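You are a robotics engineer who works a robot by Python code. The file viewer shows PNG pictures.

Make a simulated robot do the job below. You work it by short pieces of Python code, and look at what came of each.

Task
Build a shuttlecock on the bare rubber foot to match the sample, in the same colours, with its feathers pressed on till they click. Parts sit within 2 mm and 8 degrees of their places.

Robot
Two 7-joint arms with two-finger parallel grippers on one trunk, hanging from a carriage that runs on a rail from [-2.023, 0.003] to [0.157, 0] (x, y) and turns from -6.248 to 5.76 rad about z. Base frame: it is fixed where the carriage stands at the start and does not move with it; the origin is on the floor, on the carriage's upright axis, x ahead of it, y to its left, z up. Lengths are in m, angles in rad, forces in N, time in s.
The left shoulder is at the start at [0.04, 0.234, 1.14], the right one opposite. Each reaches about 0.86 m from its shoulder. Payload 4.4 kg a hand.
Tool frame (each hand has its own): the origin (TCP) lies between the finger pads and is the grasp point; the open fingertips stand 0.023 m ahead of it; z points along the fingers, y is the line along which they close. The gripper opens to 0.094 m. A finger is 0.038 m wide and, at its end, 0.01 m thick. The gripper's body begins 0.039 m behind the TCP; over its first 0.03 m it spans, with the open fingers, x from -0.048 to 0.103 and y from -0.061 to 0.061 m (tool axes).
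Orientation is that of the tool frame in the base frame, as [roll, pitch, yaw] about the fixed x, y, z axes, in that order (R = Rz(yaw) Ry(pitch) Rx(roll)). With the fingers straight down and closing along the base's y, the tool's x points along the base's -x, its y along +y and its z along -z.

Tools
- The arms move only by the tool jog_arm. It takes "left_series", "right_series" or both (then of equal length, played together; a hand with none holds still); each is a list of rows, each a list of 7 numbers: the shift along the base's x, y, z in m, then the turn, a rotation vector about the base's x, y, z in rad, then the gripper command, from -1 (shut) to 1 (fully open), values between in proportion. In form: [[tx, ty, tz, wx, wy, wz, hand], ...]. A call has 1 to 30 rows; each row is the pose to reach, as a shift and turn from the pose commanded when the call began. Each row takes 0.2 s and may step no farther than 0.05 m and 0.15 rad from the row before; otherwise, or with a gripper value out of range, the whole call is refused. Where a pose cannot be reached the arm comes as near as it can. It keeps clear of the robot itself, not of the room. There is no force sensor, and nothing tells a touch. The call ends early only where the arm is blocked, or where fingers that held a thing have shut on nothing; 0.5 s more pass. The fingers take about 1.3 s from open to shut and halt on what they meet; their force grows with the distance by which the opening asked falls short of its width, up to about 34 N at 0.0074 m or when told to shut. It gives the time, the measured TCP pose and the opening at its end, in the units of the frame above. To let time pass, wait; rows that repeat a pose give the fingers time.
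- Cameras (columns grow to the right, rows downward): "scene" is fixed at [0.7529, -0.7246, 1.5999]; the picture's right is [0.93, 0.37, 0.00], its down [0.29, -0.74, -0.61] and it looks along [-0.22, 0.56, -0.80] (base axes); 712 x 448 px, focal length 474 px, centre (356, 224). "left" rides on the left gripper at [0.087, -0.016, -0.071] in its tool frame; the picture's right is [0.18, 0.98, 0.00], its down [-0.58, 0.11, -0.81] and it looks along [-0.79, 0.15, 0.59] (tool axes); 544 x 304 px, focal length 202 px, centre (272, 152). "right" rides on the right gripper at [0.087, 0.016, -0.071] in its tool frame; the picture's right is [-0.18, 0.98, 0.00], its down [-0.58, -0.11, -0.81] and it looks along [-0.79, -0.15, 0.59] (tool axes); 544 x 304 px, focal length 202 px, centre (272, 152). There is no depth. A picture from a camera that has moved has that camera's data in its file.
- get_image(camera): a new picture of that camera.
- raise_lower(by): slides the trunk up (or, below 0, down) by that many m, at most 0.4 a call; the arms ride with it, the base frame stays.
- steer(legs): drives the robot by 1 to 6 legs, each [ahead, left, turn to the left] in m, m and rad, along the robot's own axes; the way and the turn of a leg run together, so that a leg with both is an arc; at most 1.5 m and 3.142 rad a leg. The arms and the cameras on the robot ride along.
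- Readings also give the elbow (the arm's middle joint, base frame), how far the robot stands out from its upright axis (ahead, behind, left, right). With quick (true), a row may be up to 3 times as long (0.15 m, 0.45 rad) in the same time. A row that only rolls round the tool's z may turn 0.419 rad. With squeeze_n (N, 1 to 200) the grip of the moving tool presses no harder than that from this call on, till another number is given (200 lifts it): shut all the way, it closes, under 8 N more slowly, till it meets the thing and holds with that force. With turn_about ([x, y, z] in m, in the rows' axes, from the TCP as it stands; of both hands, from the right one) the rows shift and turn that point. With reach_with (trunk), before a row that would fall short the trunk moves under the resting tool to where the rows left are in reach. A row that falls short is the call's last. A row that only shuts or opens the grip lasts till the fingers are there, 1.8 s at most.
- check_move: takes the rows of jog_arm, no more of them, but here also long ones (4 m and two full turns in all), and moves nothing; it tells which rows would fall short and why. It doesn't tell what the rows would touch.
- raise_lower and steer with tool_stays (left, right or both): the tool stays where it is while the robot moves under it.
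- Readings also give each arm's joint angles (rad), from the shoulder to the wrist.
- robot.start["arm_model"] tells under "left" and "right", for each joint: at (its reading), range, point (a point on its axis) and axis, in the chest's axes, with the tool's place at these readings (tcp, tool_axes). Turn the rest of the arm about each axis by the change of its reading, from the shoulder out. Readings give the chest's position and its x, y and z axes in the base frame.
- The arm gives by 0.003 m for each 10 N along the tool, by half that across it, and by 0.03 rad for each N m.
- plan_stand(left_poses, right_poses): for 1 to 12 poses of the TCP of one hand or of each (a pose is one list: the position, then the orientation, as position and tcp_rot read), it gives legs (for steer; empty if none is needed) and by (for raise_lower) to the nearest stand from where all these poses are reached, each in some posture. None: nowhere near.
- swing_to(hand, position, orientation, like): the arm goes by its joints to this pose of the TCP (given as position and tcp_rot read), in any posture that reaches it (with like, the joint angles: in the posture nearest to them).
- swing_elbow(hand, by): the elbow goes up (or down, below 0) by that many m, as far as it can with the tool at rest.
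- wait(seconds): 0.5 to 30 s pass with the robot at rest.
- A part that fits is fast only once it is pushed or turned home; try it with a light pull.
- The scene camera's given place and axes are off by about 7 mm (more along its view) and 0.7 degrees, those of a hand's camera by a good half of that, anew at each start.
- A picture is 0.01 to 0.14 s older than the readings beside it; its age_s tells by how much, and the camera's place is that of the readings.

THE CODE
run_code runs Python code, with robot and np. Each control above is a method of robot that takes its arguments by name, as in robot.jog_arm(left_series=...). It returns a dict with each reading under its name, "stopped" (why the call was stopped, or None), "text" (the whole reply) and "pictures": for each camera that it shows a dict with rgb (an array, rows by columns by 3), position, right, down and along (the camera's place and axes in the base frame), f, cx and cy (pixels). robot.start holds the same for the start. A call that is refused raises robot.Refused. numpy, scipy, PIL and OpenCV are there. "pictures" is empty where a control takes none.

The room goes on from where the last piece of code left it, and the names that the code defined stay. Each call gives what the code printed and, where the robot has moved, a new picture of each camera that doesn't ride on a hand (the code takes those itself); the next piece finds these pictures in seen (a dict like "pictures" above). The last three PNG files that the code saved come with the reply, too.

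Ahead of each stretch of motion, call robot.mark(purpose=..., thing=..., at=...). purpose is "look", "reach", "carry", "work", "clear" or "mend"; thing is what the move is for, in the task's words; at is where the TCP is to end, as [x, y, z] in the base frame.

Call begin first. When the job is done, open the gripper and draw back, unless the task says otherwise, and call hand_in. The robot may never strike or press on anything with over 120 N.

Request:
begin()

```text
The code runs in /workdir/runs/start0.
time_s: 0.0
left_position: [0.4487, -0.0169, 1.1203]
left_tcp_rot: [-3.141, 0.0, -3.141]
left_finger_gap: 0.094
left_joint angles: [1.541, 0.188, -1.124, 1.742, 1.62, -2.011, 1.559]
left_elbow: [0.4127, 0.2768, 1.1431]
right_position: [0.3282, -0.4148, 1.0984]
right_tcp_rot: [-3.139, 0.0, -3.139]
right_finger_gap: 0.0939
right_joint angles: [0.766, 1.426, -0.29, 2.248, 1.801, -2.011, 0.803]
right_elbow: [0.1062, -0.603, 1.1172]
trunk travel left (down, up): [-0.277, 0.493]
robot x, y, heading: [0.0013, -0.0018, 0.001]
stands out: [0.5, 0.094, 0.344, 0.68]
chest position: [0.0012, 0.0011, 1.1388]
chest axes: [[1.0, 0.0, 0.0], [0.0, 1.0, 0.0], [0.0, 0.0, 1.0]]
at 0 s; pictures: scene
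```

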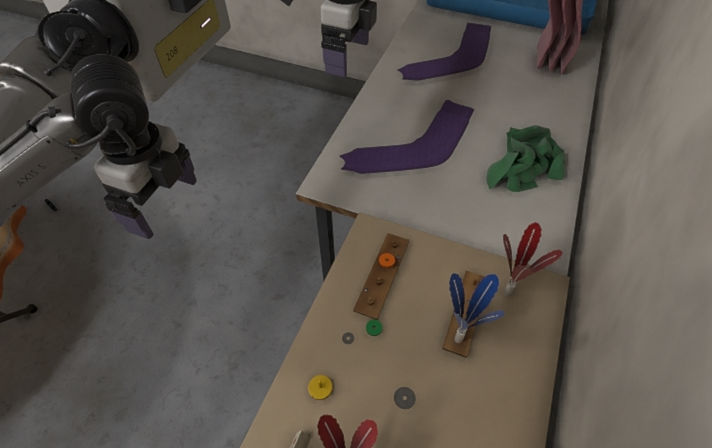

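```python
from PIL import Image
import cv2
print(robot.start.keys())
print(robot.start['arm_model'])
def save(p,name,s=2):
    im=Image.fromarray(p['rgb']); im=im.resize((im.width*s,im.height*s),Image.LANCZOS); im.save(name)
P={}
for c in ['scene','left','right']:
    r=robot.get_image(camera=c)
    p=r['pictures'][c]; P[c]=p
    print({k:v for k,v in p.items() if k!='rgb'})
    save(p,c+'.png')
```

```text
dict_keys(['stopped', 'text', 'time_s', 'left_position', 'left_tcp_rot', 'left_finger_gap', 'left_joint angles', 'left_elbow', 'right_position', 'right_tcp_rot', 'right_finger_gap', 'right_joint angles', 'right_elbow', 'trunk travel left (down, up)', 'robot x, y, heading', 'stands out', 'chest position', 'chest axes', 'pictures', 'arm_model'])
{'left': {'at': [1.54147, 0.18937, -1.12452, 1.74254, 1.62019, -2.0101, 1.55788], 'range': [[-1.15192, 2.96706], [-0.40143, 2.56563], [-2.56563, 2.56563], [0.03491, 2.51327], [-2.86234, 2.86234], [-2.00713, 2.00713], [-3.00197, 3.00197]], 'point': [[0.04, 0.1614, 0.0], [0.04, 0.2343, 0.0], [0.1503, 0.2555, -0.0032], [0.4134, 0.2771, 0.0026], [0.4458, 0.1839, 0.0482], [0.4485, -0.0164, 0.1423], [0.4484, -0.0164, 0.0873]], 'axis': [[0.0, -1.0, 0.0], [0.0294, 0.0, 0.9996], [-0.9817, -0.1882, 0.0288], [0.0547, -0.4239, -0.9041], [-0.0119, 0.9051, -0.4251], [-0.9999, -0.0131, 0.0002], [0.0002, -0.0002, 1.0]], 'slides': [False, False, False, False, False, False, False], 'tcp': [0.4484, -0.0164, -0.0197], 'tool_axes': [[-1.0, -0.0002, 0.0002], [-0.0002, 1.0, 0.0002], [-0.0002, 0.0002, -1.0]]}, 'right': {'at': [0.76585, 1.42524, -0.2892, 2.24851, 1.80153, -2.0101, 0.80285], 'range': [[-1.15192, 2.96706], [-0.40143, 2.56563], [-2.56563, 2.56563], [0.03491, 2.51327], [-2.86234, 2.86234], [-2.00713, 2.00713], [-3.00197, 3.00197]], 'point':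 [[0.04, -0.1614, 0.0], [0.04, -0.2344, 0.0], [0.0513, -0.3455, -0.0117], [0.1054, -0.6036, -0.0247], [0.1905, -0.5589, 0.026], [0.3295, -0.4145, 0.12], [0.3295, -0.4145, 0.065]], 'axis': [[0.0, -1.0, 0.0], [-0.7208, 0.0, -0.6931], [0.1005, -0.9894, -0.1045], [-0.4518, -0.139, 0.8812], [0.6276, 0.6525, 0.4247], [0.7206, -0.6934, 0.0006], [0.0, -0.0009, -1.0]], 'slides': [False, False, False, False, False, False, False], 'tcp': [0.3294, -0.4146, -0.042], 'tool_axes': [[-1.0, -0.0017, 0.0], [-0.0017, 1.0, -0.0009], [0.0, -0.0009, -1.0]]}}
{'position': array([ 0.7529, -0.7246,  1.5999]), 'right': array([0.9295, 0.3687, 0.    ]), 'down': array([ 0.2934, -0.7396, -0.6057]), 'along': array([-0.2233,  0.563 , -0.7957]), 'f': 474.4, 'cx': 356.0, 'cy': 224.0, 'age_s': 0.109}
{'position': array([ 0.3632, -0.034 ,  1.1931]), 'right': array([-1.846e-01,  9.828e-01,  1.000e-04]), 'down': array([0.5819, 0.1091, 0.8059]), 'along': array([ 0.792 ,  0.1489, -0.592 ]), 'f': 202.3, 'cx': 272.0, 'cy': 152.0, 'age_s': 0.123}
{'position': array([ 0.2413, -0.3985,  1.1685]), 'right': array([ 1.828e-01,  9.831e-01, -2.000e-04]), 'down': array([ 0.5817, -0.108 ,  0.8062]), 'along': array([ 0.7927, -0.1474, -0.5916]), 'f': 202.3, 'cx': 272.0, 'cy': 152.0, 'age_s': 0.092}
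at 0 s; pictures: scene.png, left.png, right.png
```

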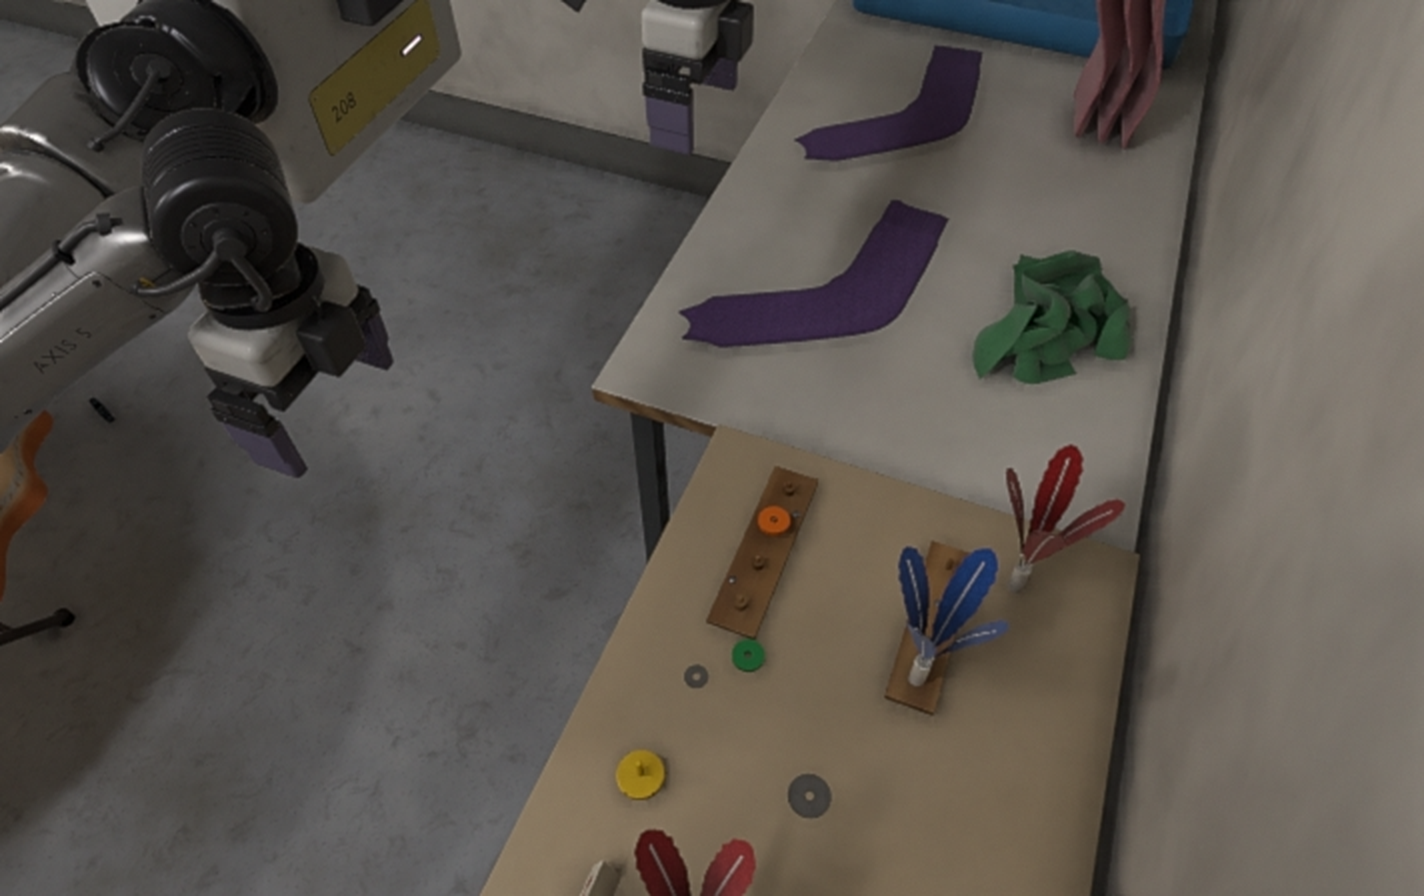

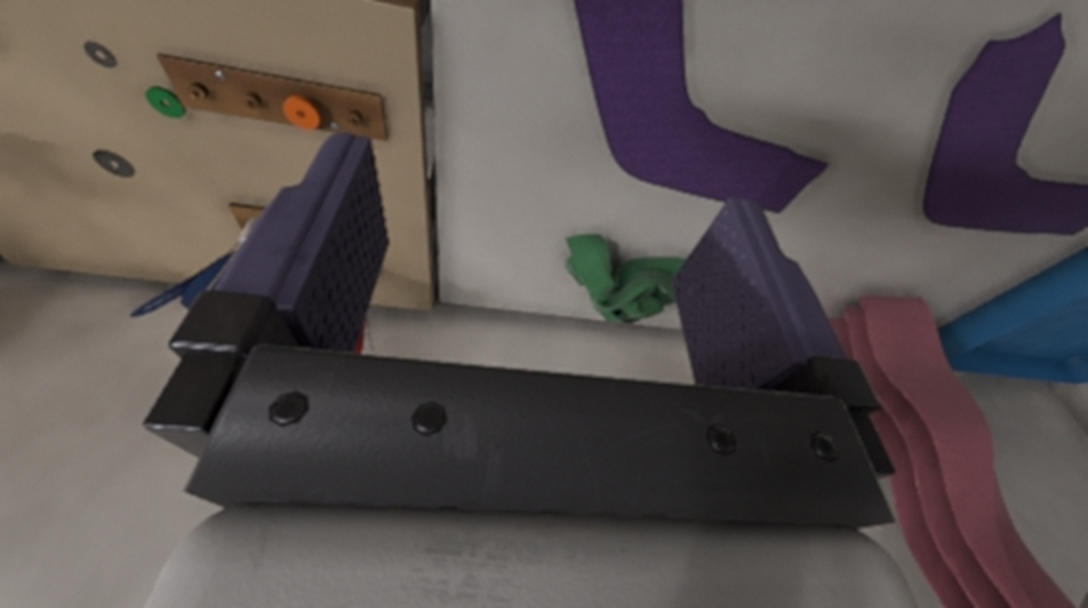

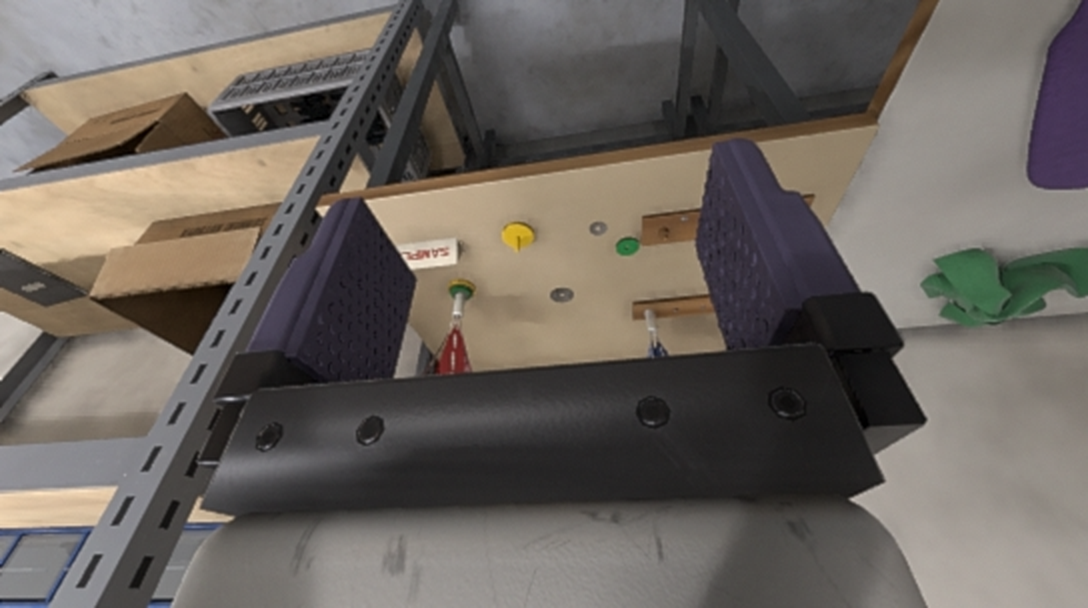

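```python
def ray(p,u,v):
    d=p['along']+p['right']*(u-p['cx'])/p['f']+p['down']*(v-p['cy'])/p['f']
    return np.array(p['position']),d/np.linalg.norm(d)
def tri(*obs):
    A=np.zeros((3,3));b=np.zeros(3);R=[ray(*o) for o in obs]
    for o,d in R:
        M=np.eye(3)-np.outer(d,d);A+=M;b+=M@o
    x=np.linalg.solve(A,b)
    return x,[round(float(np.linalg.norm(np.cross(x-o,d))),4) for o,d in R]
def onz(p,u,v,z):
    o,d=ray(p,u,v);return o+d*(z-o[2])/d[2]
def proj(p,x):
    d=np.array(x)-p['position'];z=d@p['along']
    return np.array([p['cx']+p['f']*(d@p['right'])/z,p['cy']+p['f']*(d@p['down'])/z])
def crop(p,box,name,s=6,rot=False):
    im=Image.fromarray(p['rgb']).crop(box);im=im.resize((im.width*s,im.height*s),Image.BICUBIC)
    if rot: im=im.rotate(180)
    im.save(name)
np.set_printoptions(precision=4,suppress=True)
S,L,R=P['scene'],P['left'],P['right']
print('green',tri((S,374,327.5),(L,82.5,51),(R,313.5,123)))
print('small',tri((S,348,338),(L,50,27),(R,299,114)))
print('big',tri((S,404.5,398),(L,57,81.5),(R,281,147.5)))
print('foot',tri((S,320,387),(R,259,118)))
print('orange',tri((S,386.7,260),(L,151,56)))
crop(S,(280,200,590,448),'a.png',4)
crop(R,(180,90,380,200),'b.png',7,True)
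crop(L,(20,0,230,170),'c.png',6,True)
```

```text
green (array([ 0.64  , -0.3638,  0.7914]), [0.005, 0.0059, 0.0025])
small (array([ 0.6028, -0.399 ,  0.7893]), [0.0051, 0.006, 0.0026])
big (array([ 0.7321, -0.4636,  0.7886]), [0.0046, 0.0058, 0.002])
foot (array([ 0.597 , -0.4983,  0.7901]), [0.0004, 0.0004])
orange (array([ 0.6165, -0.227 ,  0.8057]), [0.0046, 0.0046])
at 0 s; pictures: a.png, b.png, c.png
```

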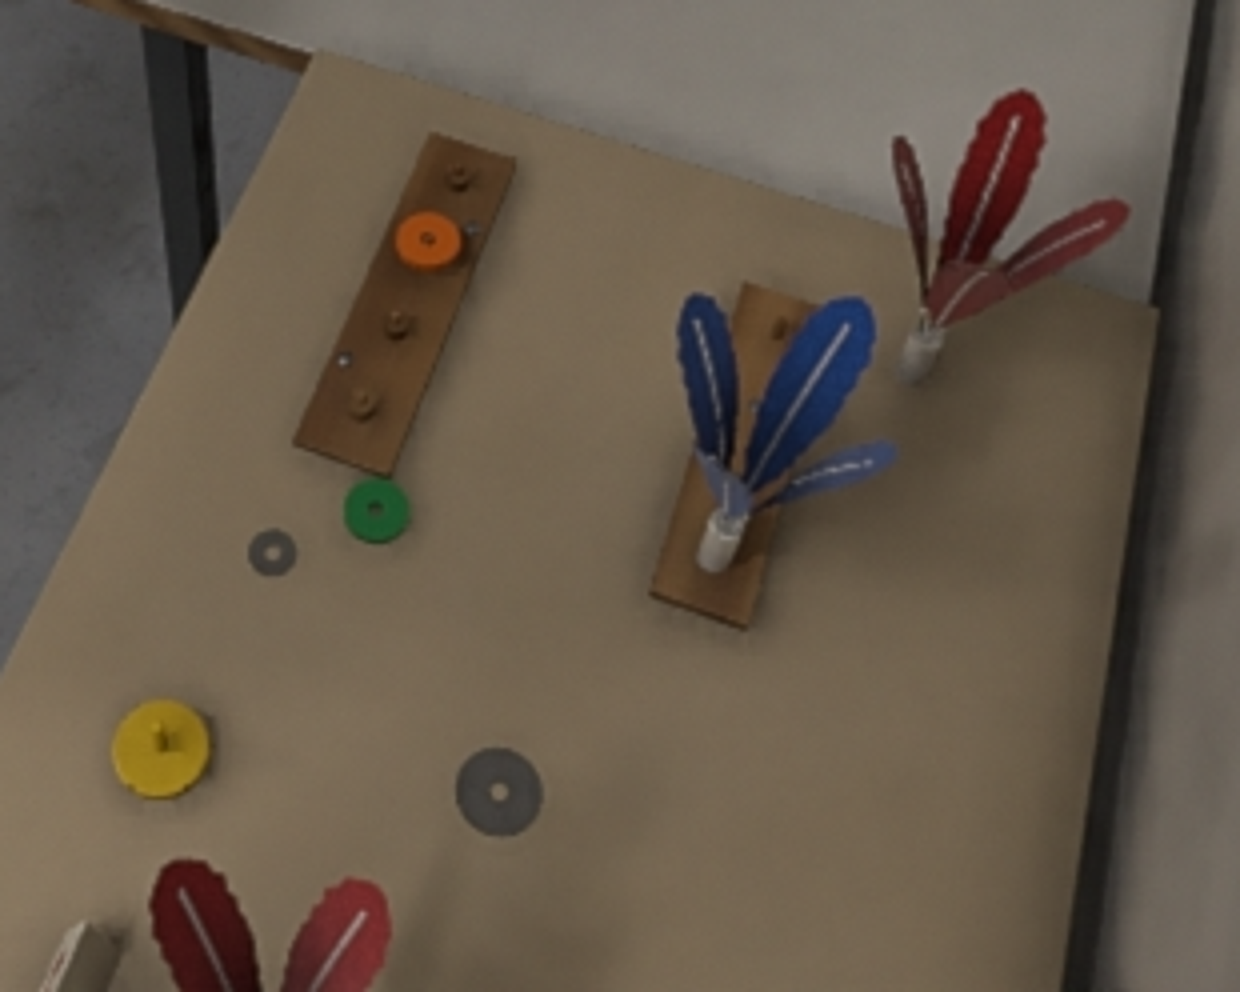

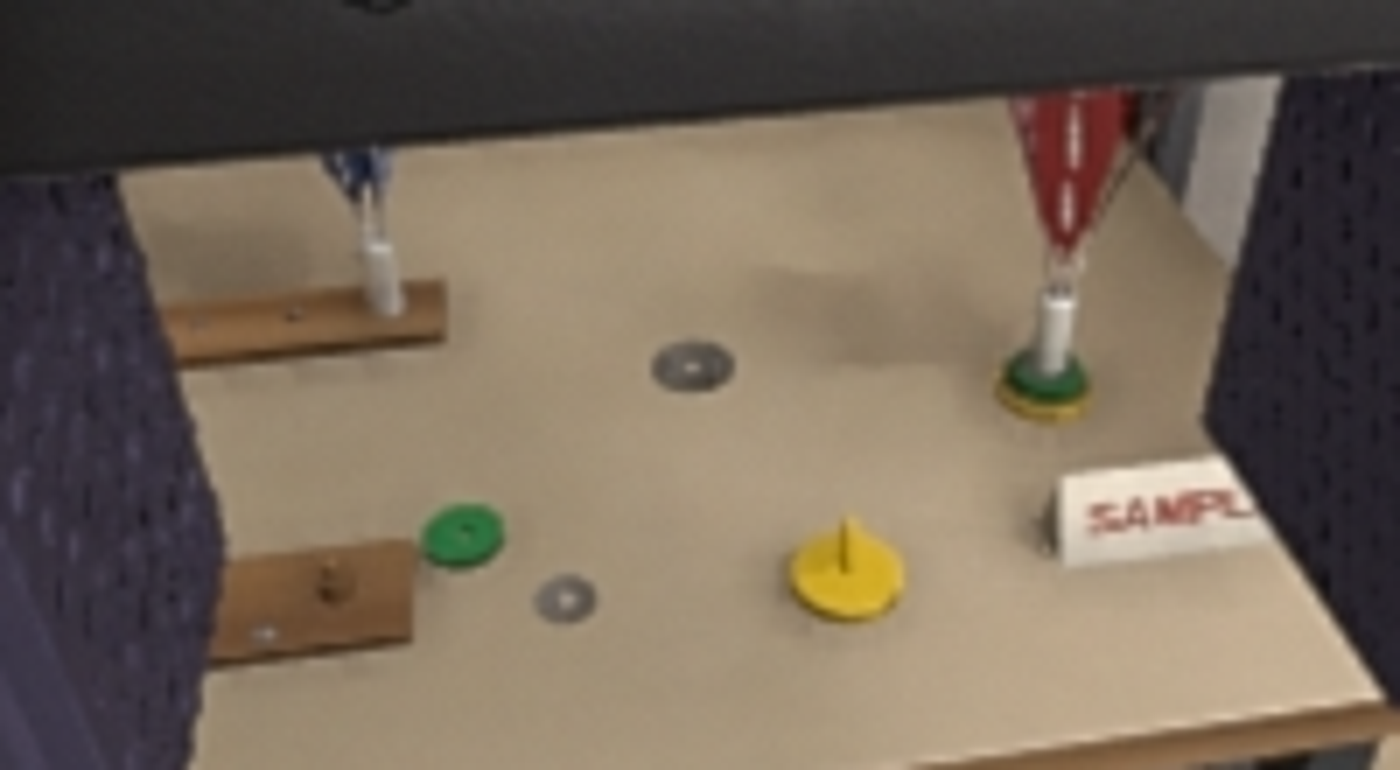

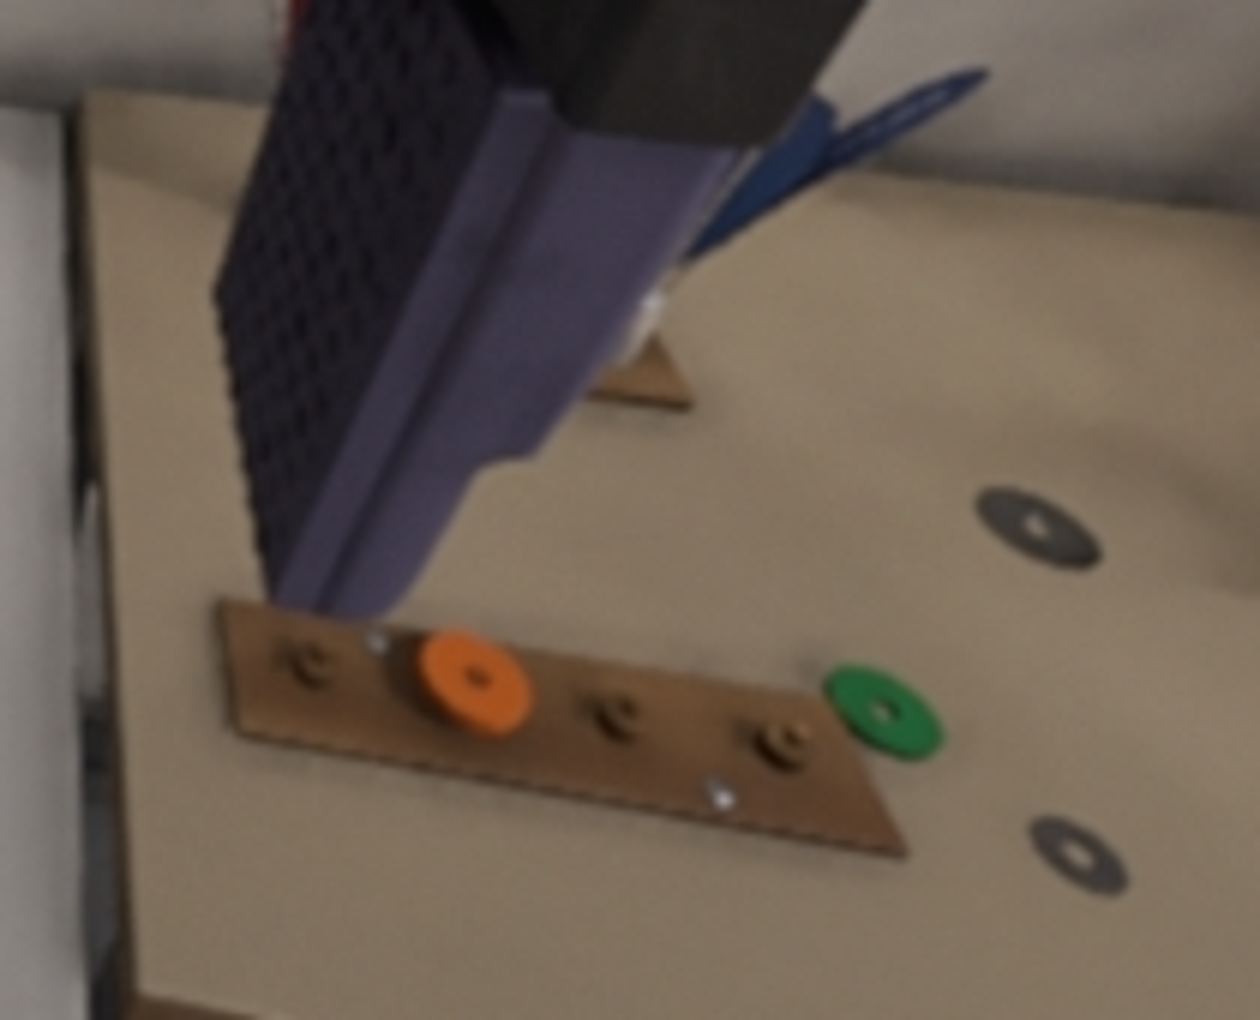

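```python
ZT=0.787
for n,(p,u,v) in dict(red=(S,280+915/4,200+375/4),blue=(S,280+712/4,200+560/4),sample=(R,380-1045/7,200-395/7),tabcornerR=(R,158,102),tabcornerL=(R,438,63),
   tabL_S=(S,358,213),tabback=(S,569,277),tabback2=(S,546,447),sign=(R,229,119),sign2=(R,229,132),foot=(S,320,388),big=(S,404.7,398)).items():
    print(n,onz(p,u,v,ZT))
for uv in [(205,0),(150,95),(100,185),(45,300)]:
    o,d=ray(R,*uv);print(uv,d,np.degrees(np.arctan2(d[1],d[0])))
print(onz(R,232,85,0),onz(R,220,88,0))
crop(S,(60,40,230,250),'a.png',5)
crop(S,(290,0,410,90),'b.png',8)
crop(R,(210,115,260,190),'c.png',14,True)
print(robot.plan_stand(right_poses=[[0.732,-0.464,0.81,np.pi,0,np.pi],[0.597,-0.498,0.82,np.pi,0,np.pi],[0.64,-0.364,0.81,np.pi,0,np.pi]])['text'])
```

```text
red [ 0.8623 -0.1982  0.787 ]
blue [ 0.7945 -0.3272  0.787 ]
sample [ 0.6875 -0.6081  0.787 ]
tabcornerR [ 0.5047 -0.724   0.787 ]
tabcornerL [ 0.5181 -0.1136  0.787 ]
tabL_S [ 0.5177 -0.1196  0.787 ]
tabback [ 0.9665 -0.1164  0.787 ]
tabback2 [ 0.9688 -0.4515  0.787 ]
sign [ 0.589  -0.5772  0.787 ]
sign2 [ 0.6371 -0.595   0.787 ]
foot [ 0.5973 -0.4987  0.787 ]
big [ 0.7367 -0.4614  0.787 ]
(205, 0) [ 0.2281 -0.3028 -0.9253] -53.017320321762185
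(150, 95) [ 0.4317 -0.5909 -0.6815] -53.850826095946864
(100, 185) [ 0.5536 -0.7567 -0.3477] -53.813358370612306
(45, 300) [ 0.6061 -0.7954 -0.0009] -52.691714001459154
[ 1.0088 -0.815   0.    ] [ 1.0166 -0.9036  0.    ]
legs: [[0.1534, -0.0002, 0.0], [0.0, 0.0, 0.262]]
by: 0.0
at 0 s; pictures: scene, a.png, b.png, c.png
```

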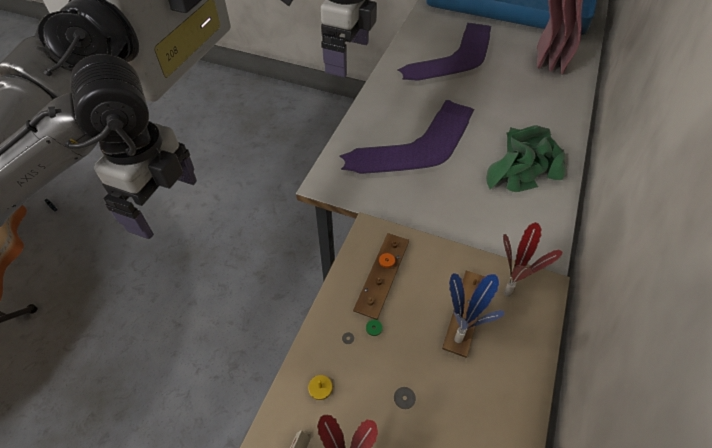

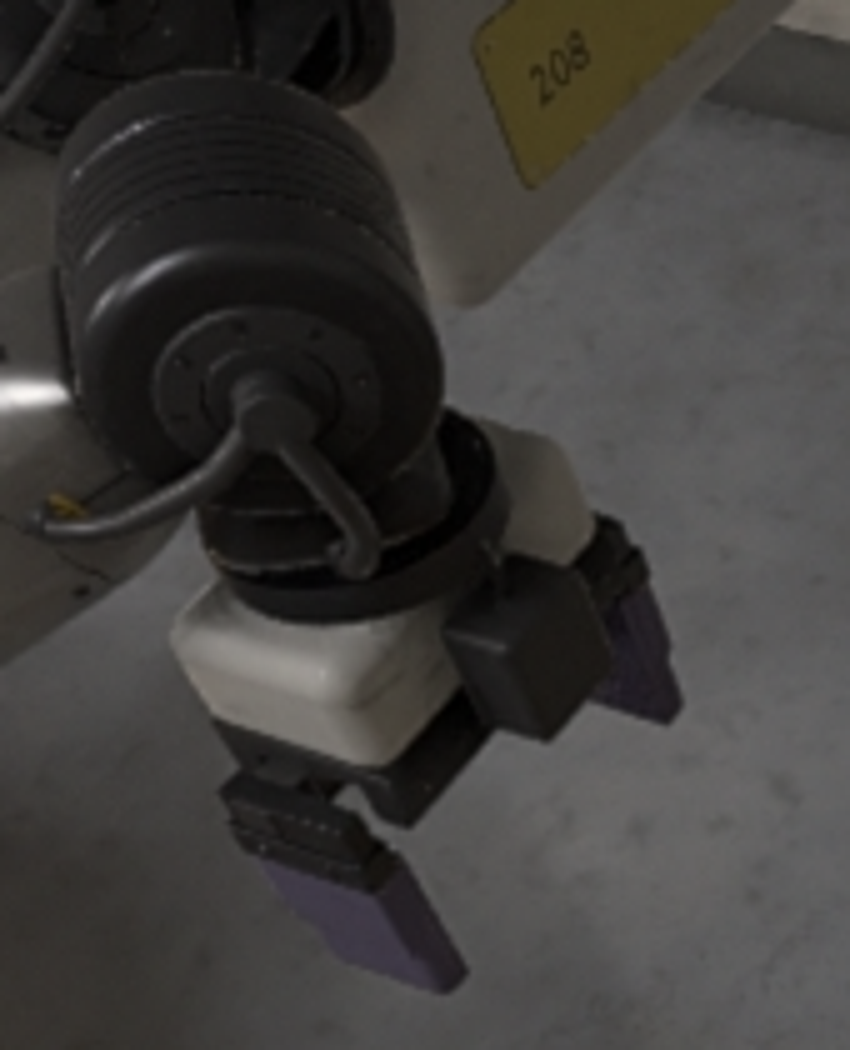

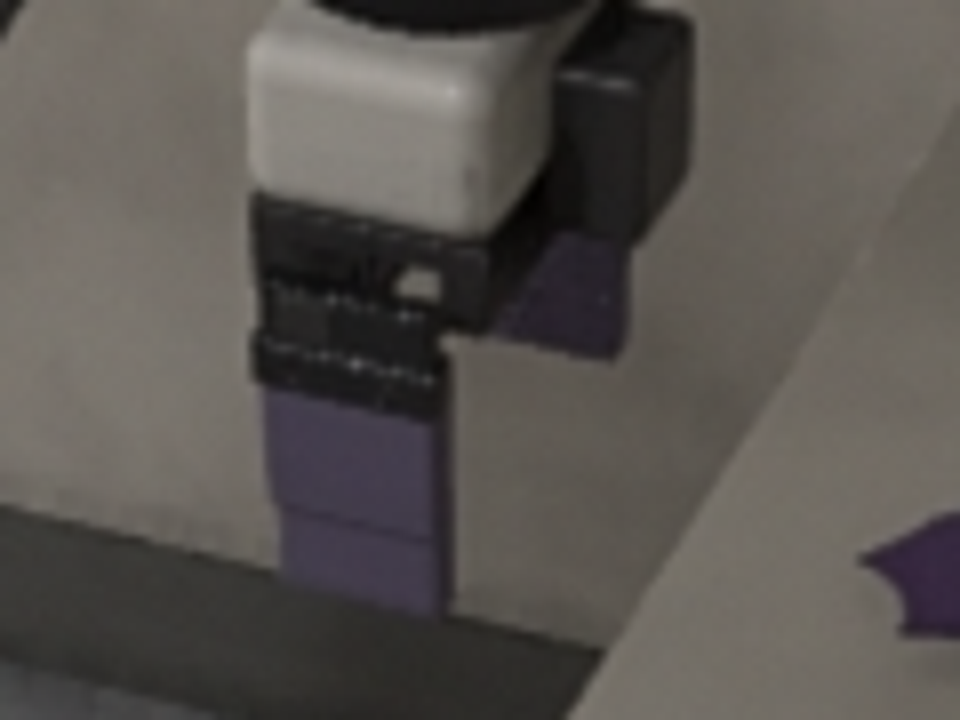

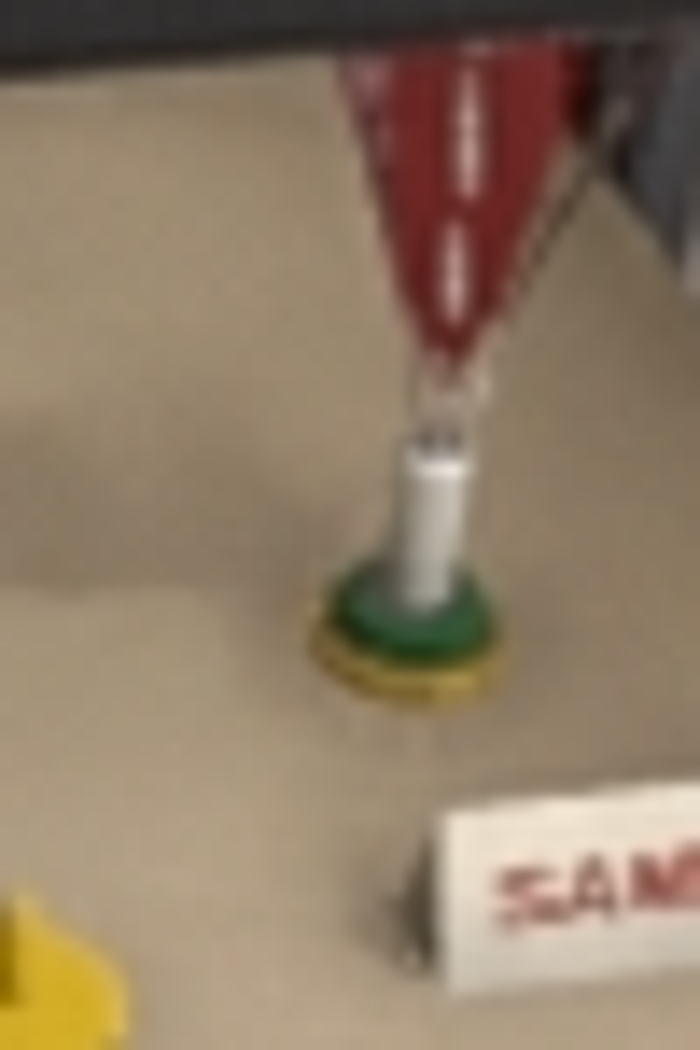

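```python
from scipy.spatial.transform import Rotation as Rot, Slerp
from scipy.optimize import least_squares
AM=robot.start['arm_model']['right']
def fk(q,AM=AM):
    T=np.eye(4);pts=[]
    for i in range(7):
        p=np.array(AM['point'][i]);a=np.array(AM['axis'][i])
        pts.append((T@np.r_[p,1])[:3])
        Rm=Rot.from_rotvec(a/np.linalg.norm(a)*(q[i]-AM['at'][i])).as_matrix()
        E=np.eye(4);E[:3,:3]=Rm;E[:3,3]=p-Rm@p;T=T@E
    return (T@np.r_[AM['tcp'],1])[:3],T[:3,:3]@np.array(AM['tool_axes']).T,np.array(pts)
lo,hi=np.array(AM['range']).T
def ik(pos,Rm,q0,chest=(0.156,0,1.139),head=0):
    H=Rot.from_euler('z',head).as_matrix();pc=H.T@(np.array(pos)-chest);Rc=H.T@Rm
    q0=np.clip(q0,lo+1e-3,hi-1e-3)
    def f(q):
        p,Rq,_=fk(q);return np.r_[(p-pc)*10,Rot.from_matrix(Rq@Rc.T).as_rotvec(),0.01*(q-q0)]
    s=least_squares(f,q0,bounds=(lo,hi));p,Rq,pts=fk(s.x)
    return s.x,np.linalg.norm(p-pc),(H@pts.T).T+chest
def Rdown(yaw): return Rot.from_euler('z',yaw).as_matrix()@np.diag([-1.,1,-1])
def Rside(az,tilt):
    z=np.array([np.cos(az)*np.cos(tilt),np.sin(az)*np.cos(tilt),-np.sin(tilt)])
    x=np.array([np.cos(az)*np.sin(tilt),np.sin(az)*np.sin(tilt),np.cos(tilt)])
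    return np.c_[x,np.cross(z,x),z]
q=np.array(robot.start['right_joint angles'])
for head in (0,0.15):
  q=np.array(robot.start['right_joint angles'])
  for pos,Rm in [([0.6,-0.48,0.92],Rdown(-0.5)),([0.735,-0.462,0.81],Rdown(-0.3)),([0.597,-0.498,0.82],Rdown(-0.3)),([0.64,-0.364,0.81],Rdown(-1.3)),([0.603,-0.399,0.81],Rdown(-1.3)),([0.85,-0.198,0.82],Rside(0.2,0.3)),([0.59,-0.498,0.84],Rside(0,0.3))]:
    q,e,pts=ik(pos,Rm,q,head=head);print(pos,q,round(e,4),'elbow',pts[3],'wrist',pts[5])
print(tri((S,700/4+280,452/4+200),(L,210-985/6,170-72/6)))
for n,uv in dict(b1=(697,297),b2=(862,300),b3=(895,452),b4=(700,452),r1=(900,137),r2=(1025,92),r3=(1128,207),r4=(1000,272),s1=(175,862),s2=(375,885)).items():
    print(n,onz(S,uv[0]/4+280,uv[1]/4+200,0.935))
for uv in [(293,443),(390,476),(515,157),(432,133)]:print(onz(S,uv[0]/4+280,uv[1]/4+200,0.789))
print(onz(S,374,327.5,0.791),onz(S,348,338,0.788))
```

```text
[0.6, -0.48, 0.92] [ 0.5687  1.237  -0.5032  1.8366  1.322  -1.7288  0.9175] 0.0 elbow [ 0.2929 -0.5832  1.0384] wrist [ 0.6001 -0.4801  1.082 ]
[0.735, -0.462, 0.81] [ 0.8309  0.8292 -0.7482  1.2297  1.0501 -1.6097  0.4875] 0.0 elbow [ 0.4099 -0.4961  0.9748] wrist [ 0.735  -0.4621  0.972 ]
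[0.597, -0.498, 0.82] [ 0.5236  1.2496 -0.7207  1.7219  1.2687 -1.4471  0.6589] 0.0 elbow [ 0.2853 -0.5832  1.0314] wrist [ 0.5971 -0.4981  0.982 ]
[0.64, -0.364, 0.81] [ 0.5884  0.91   -0.6821  1.7755  1.0472 -1.6913  1.874 ] 0.0 elbow [ 0.3524 -0.5179  0.9484] wrist [ 0.64   -0.3642  0.972 ]
[0.603, -0.399, 0.81] [ 0.4809  1.0463 -0.6344  1.8619  1.1047 -1.6195  1.8624] 0.0 elbow [ 0.3125 -0.5492  0.9702] wrist [ 0.603  -0.3991  0.972 ]
[0.85, -0.198, 0.82] [ 0.421  -0.0824  0.0908  1.4279  0.3478 -0.6335  2.673 ] 0.0 elbow [ 0.3771 -0.2064  0.8109] wrist [ 0.6983 -0.2288  0.8677]
[0.59, -0.498, 0.84] [-0.1611  0.2617  0.6272  1.9896  0.9464 -0.8512  2.5607] 0.0 elbow [ 0.1638 -0.349   0.7826] wrist [ 0.4352 -0.498   0.8877]
[0.6, -0.48, 0.92] [ 0.4836  1.6496 -0.7097  1.9287  1.5579 -1.3361  0.9647] 0.0 elbow [ 0.3032 -0.594   1.1581] wrist [ 0.6001 -0.4801  1.082 ]
[0.735, -0.462, 0.81] [ 0.7555  1.1237 -0.8671  1.3747  1.2665 -1.4534  0.599 ] 0.0 elbow [ 0.4184 -0.5285  1.0194] wrist [ 0.7351 -0.4621  0.972 ]
[0.597, -0.498, 0.82] [ 0.5813  1.5597 -1.0302  1.8111  1.4469 -1.1383  0.7256] 0.0 elbow [ 0.3166 -0.5912  1.122 ] wrist [ 0.5971 -0.4981  0.982 ]
[0.64, -0.364, 0.81] [ 0.6764  1.2556 -0.9806  1.8865  1.2474 -1.3904  2.0307] 0.0 elbow [ 0.3831 -0.5546  1.0401] wrist [ 0.64   -0.3642  0.972 ]
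[0.603, -0.399, 0.81] [ 0.6085  1.4024 -1.002   1.961   1.2854 -1.2732  2.007 ] 0.0 elbow [ 0.3489 -0.5768  1.0758] wrist [ 0.603  -0.3991  0.972 ]
[0.85, -0.198, 0.82] [ 0.313   0.126   0.0615  1.569   0.2935 -0.6285  2.9551] 0.0 elbow [ 0.3803 -0.2527  0.7954] wrist [ 0.6983 -0.2289  0.8677]
[0.59, -0.498, 0.84] [-0.4601  0.3944  0.704   2.0349  1.0033 -0.6157  2.7418] 0.0 elbow [ 0.1277 -0.4058  0.8256] wrist [ 0.4352 -0.498   0.8877]
(array([ 0.7619, -0.3911,  0.9787]), [0.0115, 0.0115])
b1 [ 0.7531 -0.2908  0.935 ]
b2 [ 0.8159 -0.2674  0.935 ]
b3 [ 0.8415 -0.3304  0.935 ]
b4 [ 0.7717 -0.3581  0.935 ]
r1 [ 0.8145 -0.1797  0.935 ]
r2 [ 0.8611 -0.1348  0.935 ]
r3 [ 0.9109 -0.1807  0.935 ]
r4 [ 0.8659 -0.2332  0.935 ]
s1 [ 0.6455 -0.5716  0.935 ]
s2 [ 0.7107 -0.5537  0.935 ]
[ 0.5963 -0.3439  0.789 ]
[ 0.6446 -0.3429  0.789 ]
[ 0.643  -0.1474  0.789 ]
[ 0.5974 -0.1487  0.789 ]
[ 0.6448 -0.3623  0.791 ] [ 0.6076 -0.3976  0.788 ]
at 0 s; pictures: none, as the robot has not moved
```

```python
def Rof(r,h='right'): return Rot.from_euler('xyz',r[h+'_tcp_rot']).as_matrix()
SH=[]   # hand-camera shots
def shot(n=4,cam='right'):
    rs=[robot.get_image(camera=cam) for _ in range(n)]
    r=rs[-1];p=dict(r['pictures'][cam])
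    p['img']=np.mean([x['pictures'][cam]['rgb'].astype(float) for x in rs],0);p['rgb']=p['img'].round().astype(np.uint8)
    h='left' if cam=='left' else 'right'
    p['tcp']=np.array(r[h+'_position']);p['R']=Rof(r,h);p['gap']=r[h+'_finger_gap'];p['q']=r[h+'_joint angles'];p['cam']=cam
    if cam=='right':
        if 'CMD' in globals(): p['cmd']=(CMD['p'].copy(),CMD['R'].copy())
        SH.append(p)
    return p
p0=shot(); S0=shot(6,'scene'); L0=shot(4,'left')
print(p0['tcp'],p0['position'])
robot.mark(purpose='reach',thing='large washer',at=[0.735,-0.462,0.81])
r=robot.steer(legs=[[0.153,0,0]])
print(r['text'])
p1=shot(); L1=shot(4,'left')
crop(p1,(0,0,544,304),'a.png',2,True);crop(L1,(0,0,544,304),'b.png',2,True)
```

```text
Traceback (most recent call last):
  File "code5", line 14, in <module>
    p0=shot(); S0=shot(6,'scene'); L0=shot(4,'left')
  File "code5", line 9, in shot
    p['tcp']=np.array(r[h+'_position']);p['R']=Rof(r,h);p['gap']=r[h+'_finger_gap'];p['q']=r[h+'_joint angles'];p['cam']=cam
                      ~^^^^^^^^^^^^^^^
KeyError: 'right_position'
at 0 s; pictures: none, as the robot has not moved
```

```python
r=robot.get_image(camera='right');print(r.keys());print(r['text'])
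r2=robot.get_image(camera='right');print(np.abs(r['pictures']['right']['rgb'].astype(float)-r2['pictures']['right']['rgb']).mean())
print(r['pictures']['right']['position'],r2['pictures']['right']['position'])
```

```text
dict_keys(['stopped', 'text', 'taken', 'pictures'])
taken
8.160889931630546
[ 0.2413 -0.3985  1.1685] [ 0.2413 -0.3985  1.1685]
at 0 s; pictures: none, as the robot has not moved
```

```python
ST={'r':robot.start}
def shot(n=8,cam='right'):
    rs=[robot.get_image(camera=cam) for _ in range(n)]
    p=dict(rs[-1]['pictures'][cam]);r=ST['r']
    p['img']=np.mean([x['pictures'][cam]['rgb'].astype(float) for x in rs],0);p['rgb']=p['img'].round().astype(np.uint8)
    h='left' if cam=='left' else 'right'
    p['tcp']=np.array(r[h+'_position']);p['R']=Rof(r,h);p['gap']=r[h+'_finger_gap'];p['q']=r[h+'_joint angles'];p['cam']=cam
    if cam=='right':
        if 'CMD' in globals(): p['cmd']=(CMD['p'].copy(),CMD['R'].copy())
        SH.append(p)
    return p
p0=shot(); S0=shot(8,'scene'); L0=shot(6,'left')
print(p0['R'].T@(p0['position']-p0['tcp']),p0['R'].T@np.c_[p0['right'],p0['down'],p0['along']])
robot.mark(purpose='reach',thing='large washer',at=[0.735,-0.462,0.81])
r=robot.steer(legs=[[0.153,0,0]]);ST['r']=r
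print(r['text'])
p1=shot(); L1=shot(6,'left')
print(p1['R'].T@(p1['position']-p1['tcp']),p1['R'].T@np.c_[p1['right'],p1['down'],p1['along']])
crop(p1,(0,0,544,304),'a.png',2,True);crop(L1,(0,0,544,304),'b.png',2,True)
```

```text
[ 0.0869  0.0163 -0.0701] [[-0.1853 -0.5814 -0.7923]
 [ 0.9826 -0.1116 -0.1479]
 [-0.0023 -0.8059  0.592 ]]
time_s: 1.7
left_position: [0.6003, -0.0174, 1.1209]
left_tcp_rot: [-3.141, 0.0, 3.14]
left_finger_gap: 0.094
left_joint angles: [1.541, 0.188, -1.124, 1.742, 1.62, -2.011, 1.559]
left_elbow: [0.5685, 0.276, 1.142]
right_position: [0.4812, -0.4152, 1.0988]
right_tcp_rot: [-3.139, 0.0, -3.141]
right_finger_gap: 0.0939
right_joint angles: [0.766, 1.426, -0.29, 2.248, 1.801, -2.011, 0.803]
right_elbow: [0.258, -0.606, 1.1178]
trunk travel left (down, up): [-0.277, 0.493]
robot x, y, heading: [0.1519, -0.0049, 0.001]
stands out: [0.501, 0.094, 0.344, 0.68]
chest position: [0.1531, 0.0001, 1.1408]
chest axes: [[1.0, -0.0018, 0.0006], [0.0018, 1.0, 0.0], [-0.0006, 0.0, 1.0]]
[ 0.0863  0.0165 -0.072 ] [[-0.185  -0.5802 -0.7932]
 [ 0.9827 -0.1105 -0.1482]
 [-0.0016 -0.8069  0.5907]]
at 2 s; pictures: scene, a.png, b.png
```

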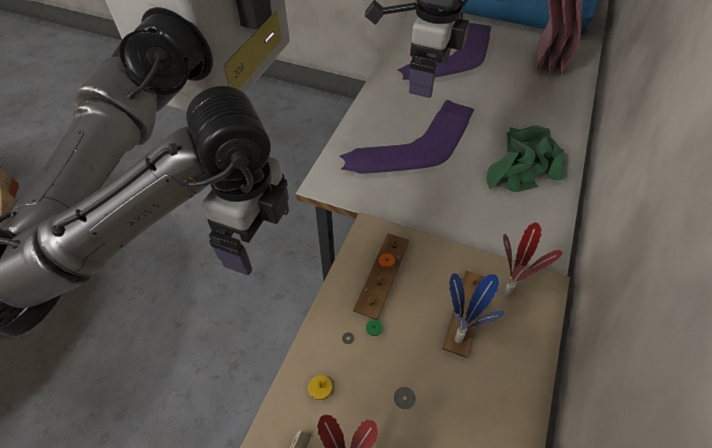

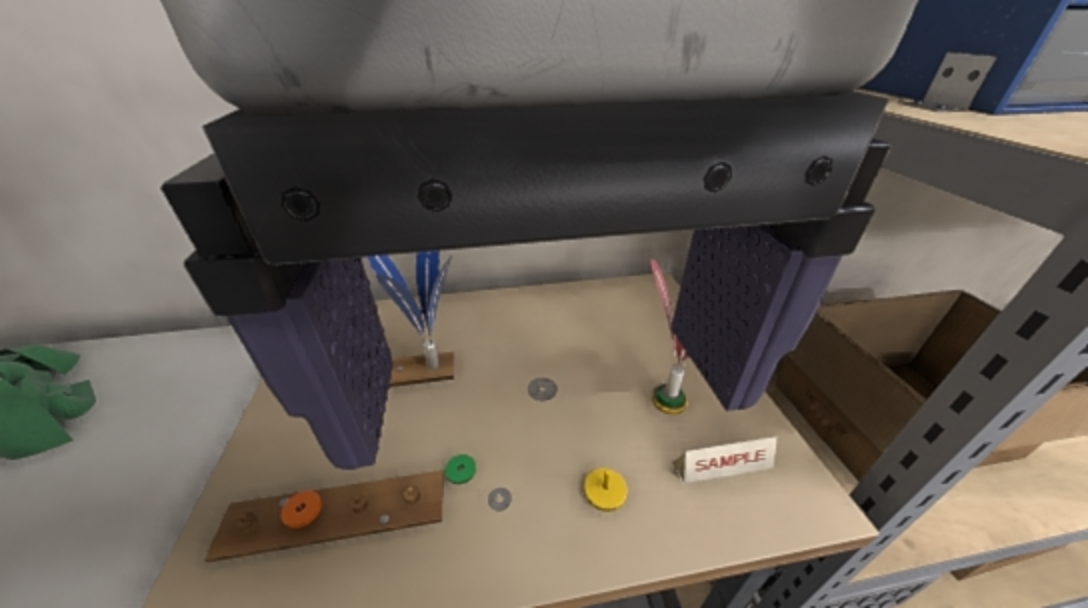

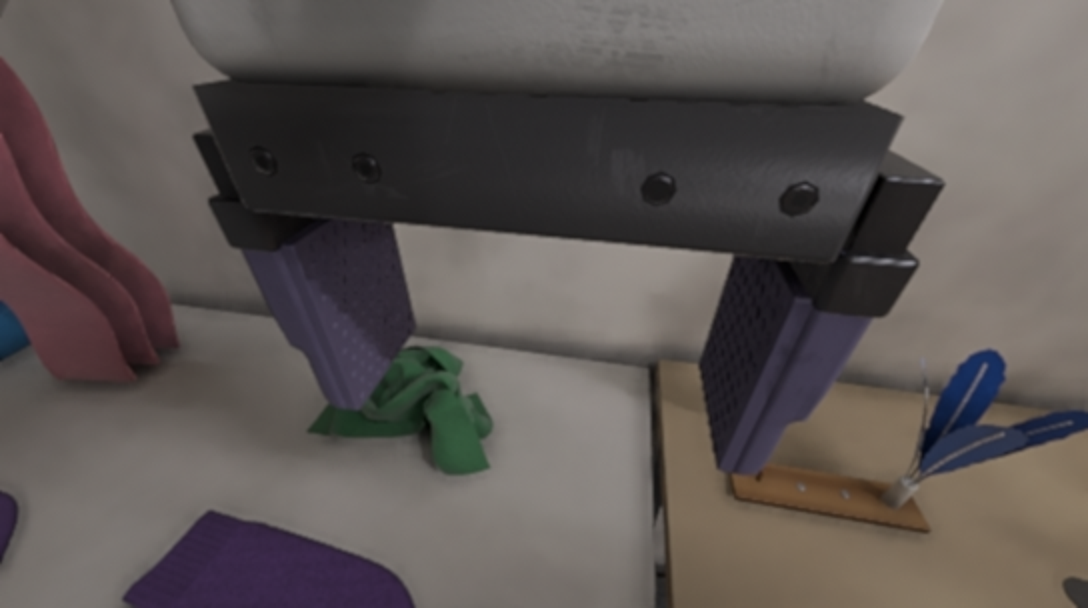

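```python
CAMP=np.array([0.0868,0.0163,-0.0711])
CAMR=Rot.from_matrix(np.mean([p['R'].T@np.c_[p['right'],p['down'],p['along']] for p in (p0,p1)],0)).as_matrix()
al=np.array([-0.7927,-0.1487,0.5912]);al/=np.linalg.norm(al);ri=np.cross(al,[0,0,1.]);ri/=np.linalg.norm(ri);CAMR0=np.c_[ri,np.cross(al,ri),al];print(CAMR0,CAMR)
CAMR=CAMR0
def camat(pos,Rm):
    M=Rm@CAMR;return dict(position=np.array(pos)+Rm@CAMP,right=M[:,0],down=M[:,1],along=M[:,2],f=202.3,cx=272,cy=152)
def toolfromcam(p):
    Rm=Rot.from_matrix(np.c_[p['right'],p['down'],p['along']]).as_matrix()@CAMR.T
    return p['position']-Rm@CAMP,Rm
for p in (p0,p1): t,Rm=toolfromcam(p);print(t,Rot.from_matrix(Rm).as_euler('xyz'))
OBJ=dict(foot=[0.597,-0.498,0.792],big=[0.735,-0.462,0.788],green=[0.642,-0.363,0.791],small=[0.605,-0.398,0.788],sample=[0.6875,-0.608,0.795],red=[0.862,-0.198,0.80],blue=[0.795,-0.325,0.80])
def preview(pos,Rm,base,name):
    c=camat(pos,Rm);im=cv2.resize(base['rgb'],None,fx=1.5,fy=1.5)
    for k,x in OBJ.items():
        if (np.array(x)-c['position'])@c['along']<=0: continue
        u=(proj(c,x)*1.5).astype(int);d=(np.array(x)-c['position'])@c['along']
        cv2.circle(im,tuple(map(int,u)),int(0.02/d*202*1.5),(255,0,255),1);cv2.putText(im,k,tuple(map(int,u)),0,0.5,(0,255,255),1)
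    Image.fromarray(im).save(name)
CMD=dict(p=np.array([0.4812,-0.4152,1.0984]),R=Rdown(0.0),g=1.0)
def G(w): return float(np.clip(w/0.094*2-1,-1,1))
def rows_for(wps,v=0.04,w=0.12,ease=True):
    # wps: list of (pos,R,g); piecewise path, corners rounded by the row sampling
    P_=[CMD['p']]+[np.array(x[0],float) for x in wps];R_=[CMD['R']]+[x[1] for x in wps];G_=[CMD['g']]+[x[2] for x in wps]
    cost=[max(np.linalg.norm(P_[i+1]-P_[i])/(wps[i][3] if len(wps[i])>3 else v),np.linalg.norm(Rot.from_matrix(R_[i+1]@R_[i].T).as_rotvec())/w,1e-3) for i in range(len(wps))]
    s=np.r_[0,np.cumsum(cost)];n=max(1,int(np.ceil(s[-1]+(1 if ease and s[-1]>1 else 0))))
    st=np.ones(n)
    if ease and n>2: st[0]=st[-1]=0.5
    ts=np.cumsum(st)/st.sum()*s[-1];ts[-1]=s[-1]
    sl=Slerp(s,Rot.from_matrix(np.array(R_)));rows=[]
    for t in ts:
        p=np.array([np.interp(t,s,[x[k] for x in P_]) for k in range(3)])
        rows.append([*map(float,p-CMD['p']),*map(float,Rot.from_matrix(sl(t).as_matrix()@CMD['R'].T).as_rotvec()),float(np.interp(t,s,G_))])
    return rows
LOG=[]
def play(rows,**kw):
    r=robot.jog_arm(right_series=rows,**kw);ST['r']=r
    CMD['p']=CMD['p']+rows[-1][:3];CMD['R']=Rot.from_rotvec(rows[-1][3:6]).as_matrix()@CMD['R'];CMD['g']=rows[-1][6]
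    LOG.append((dict(CMD),r))
    print('t',r['time_s'],'stopped',r['stopped'],'rows',len(rows),'cmd',CMD['p'],'meas',r['right_position'],'dRot',Rot.from_matrix(Rof(r)@CMD['R'].T).as_rotvec(),'gap',r['right_finger_gap'],'\n q',r['right_joint angles'],'elbow',r['right_elbow'],'chest',r['chest position'])
    if r['stopped']: print(r['text'])
    return r
def move(wps,v=0.04,w=0.12,**kw): return play(rows_for(wps,v,w),**kw)
def check(wps,v=0.04,w=0.12): print(robot.check_move(right_series=rows_for(wps,v,w))['text'])
preview([0.64,-0.47,0.88],Rdown(-0.785),p1,'a.png')
preview([0.66,-0.47,0.89],Rdown(-0.87),p1,'b.png')
preview([0.69,-0.465,0.87],Rdown(-0.87),p1,'c.png')
check([([0.66,-0.47,0.89],Rdown(-0.87),1),([0.735,-0.462,0.81],Rdown(-0.87),1)])
```

```text
[[-0.1844 -0.5811 -0.7927]
 [ 0.9829 -0.109  -0.1487]
 [ 0.     -0.8065  0.5912]] [[-0.1851 -0.5808 -0.7927]
 [ 0.9827 -0.1111 -0.1481]
 [-0.002  -0.8064  0.5913]]
[ 0.3281 -0.4147  1.0974] [-3.1415 -0.0005 -3.14  ]
[ 0.4818 -0.415   1.0998] [-3.1405  0.001  -3.1416]
every row is in reach
at 2 s; pictures: scene, a.png, b.png, c.png
```

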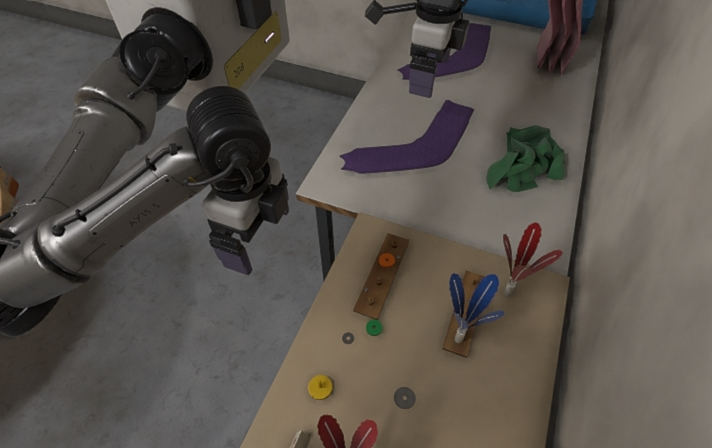

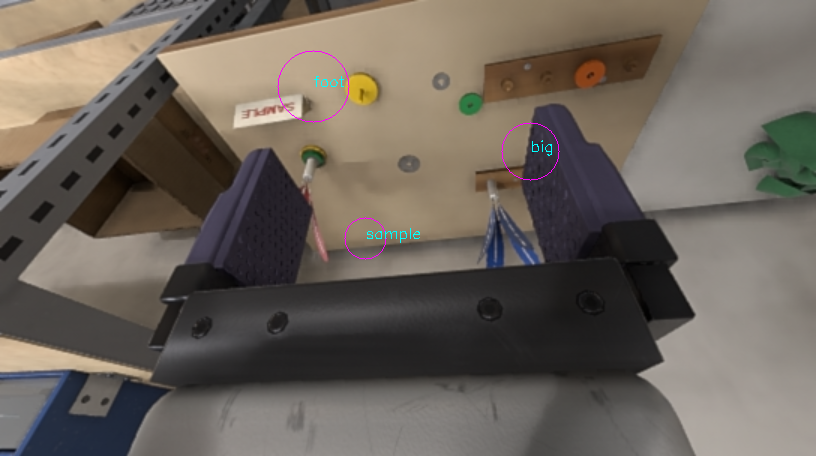

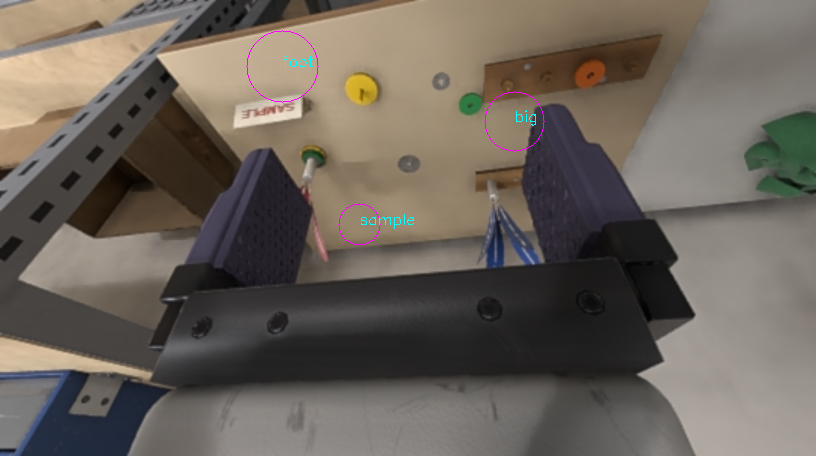

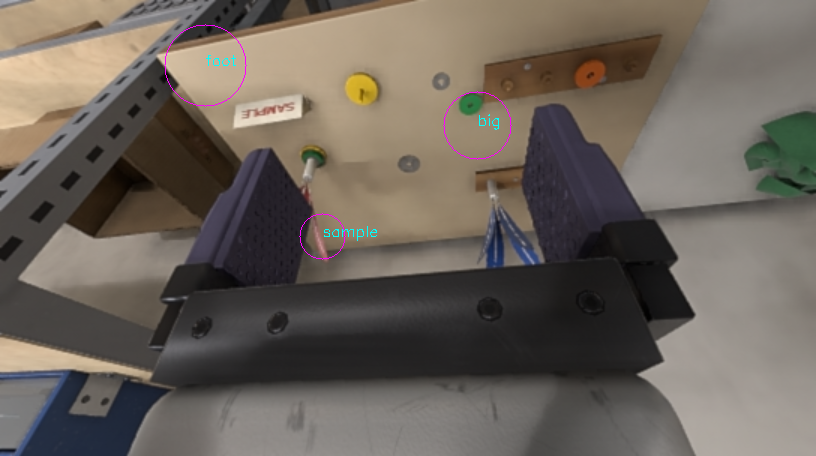

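```python
robot.mark(purpose='reach',thing='large washer',at=[0.735,-0.462,0.81])
r=move([([0.665,-0.465,0.88],Rdown(-0.87),1)])
p2=shot(12);print(toolfromcam(p2)[0],Rot.from_matrix(toolfromcam(p2)[1]@CMD['R'].T).as_rotvec())
save(p2,'a.png',2)
u=proj(p2,OBJ['sample']).astype(int);crop(p2,(u[0]-35,u[1]-30,u[0]+35,u[1]+35),'b.png',14,True)
u=proj(p2,OBJ['foot']).astype(int);crop(p2,(u[0]-45,u[1]-40,u[0]+45,u[1]+40),'c.png',10,True)
```

```text
t 4.1 stopped None rows 9 cmd [ 0.665 -0.465  0.88 ] meas [0.6646, -0.4654, 0.8806] dRot [-0.0016  0.0034 -0.0006] gap 0.0939 
 q [0.759, 1.04, -0.686, 1.593, 1.194, -1.721, 1.22] elbow [0.3512, -0.5477, 1.0047] chest [0.1526, 0.0, 1.1395]
[ 0.664  -0.4636  0.8787] [-0.0008  0.0047 -0.0002]
at 4 s; pictures: scene, a.png, b.png, c.png
```

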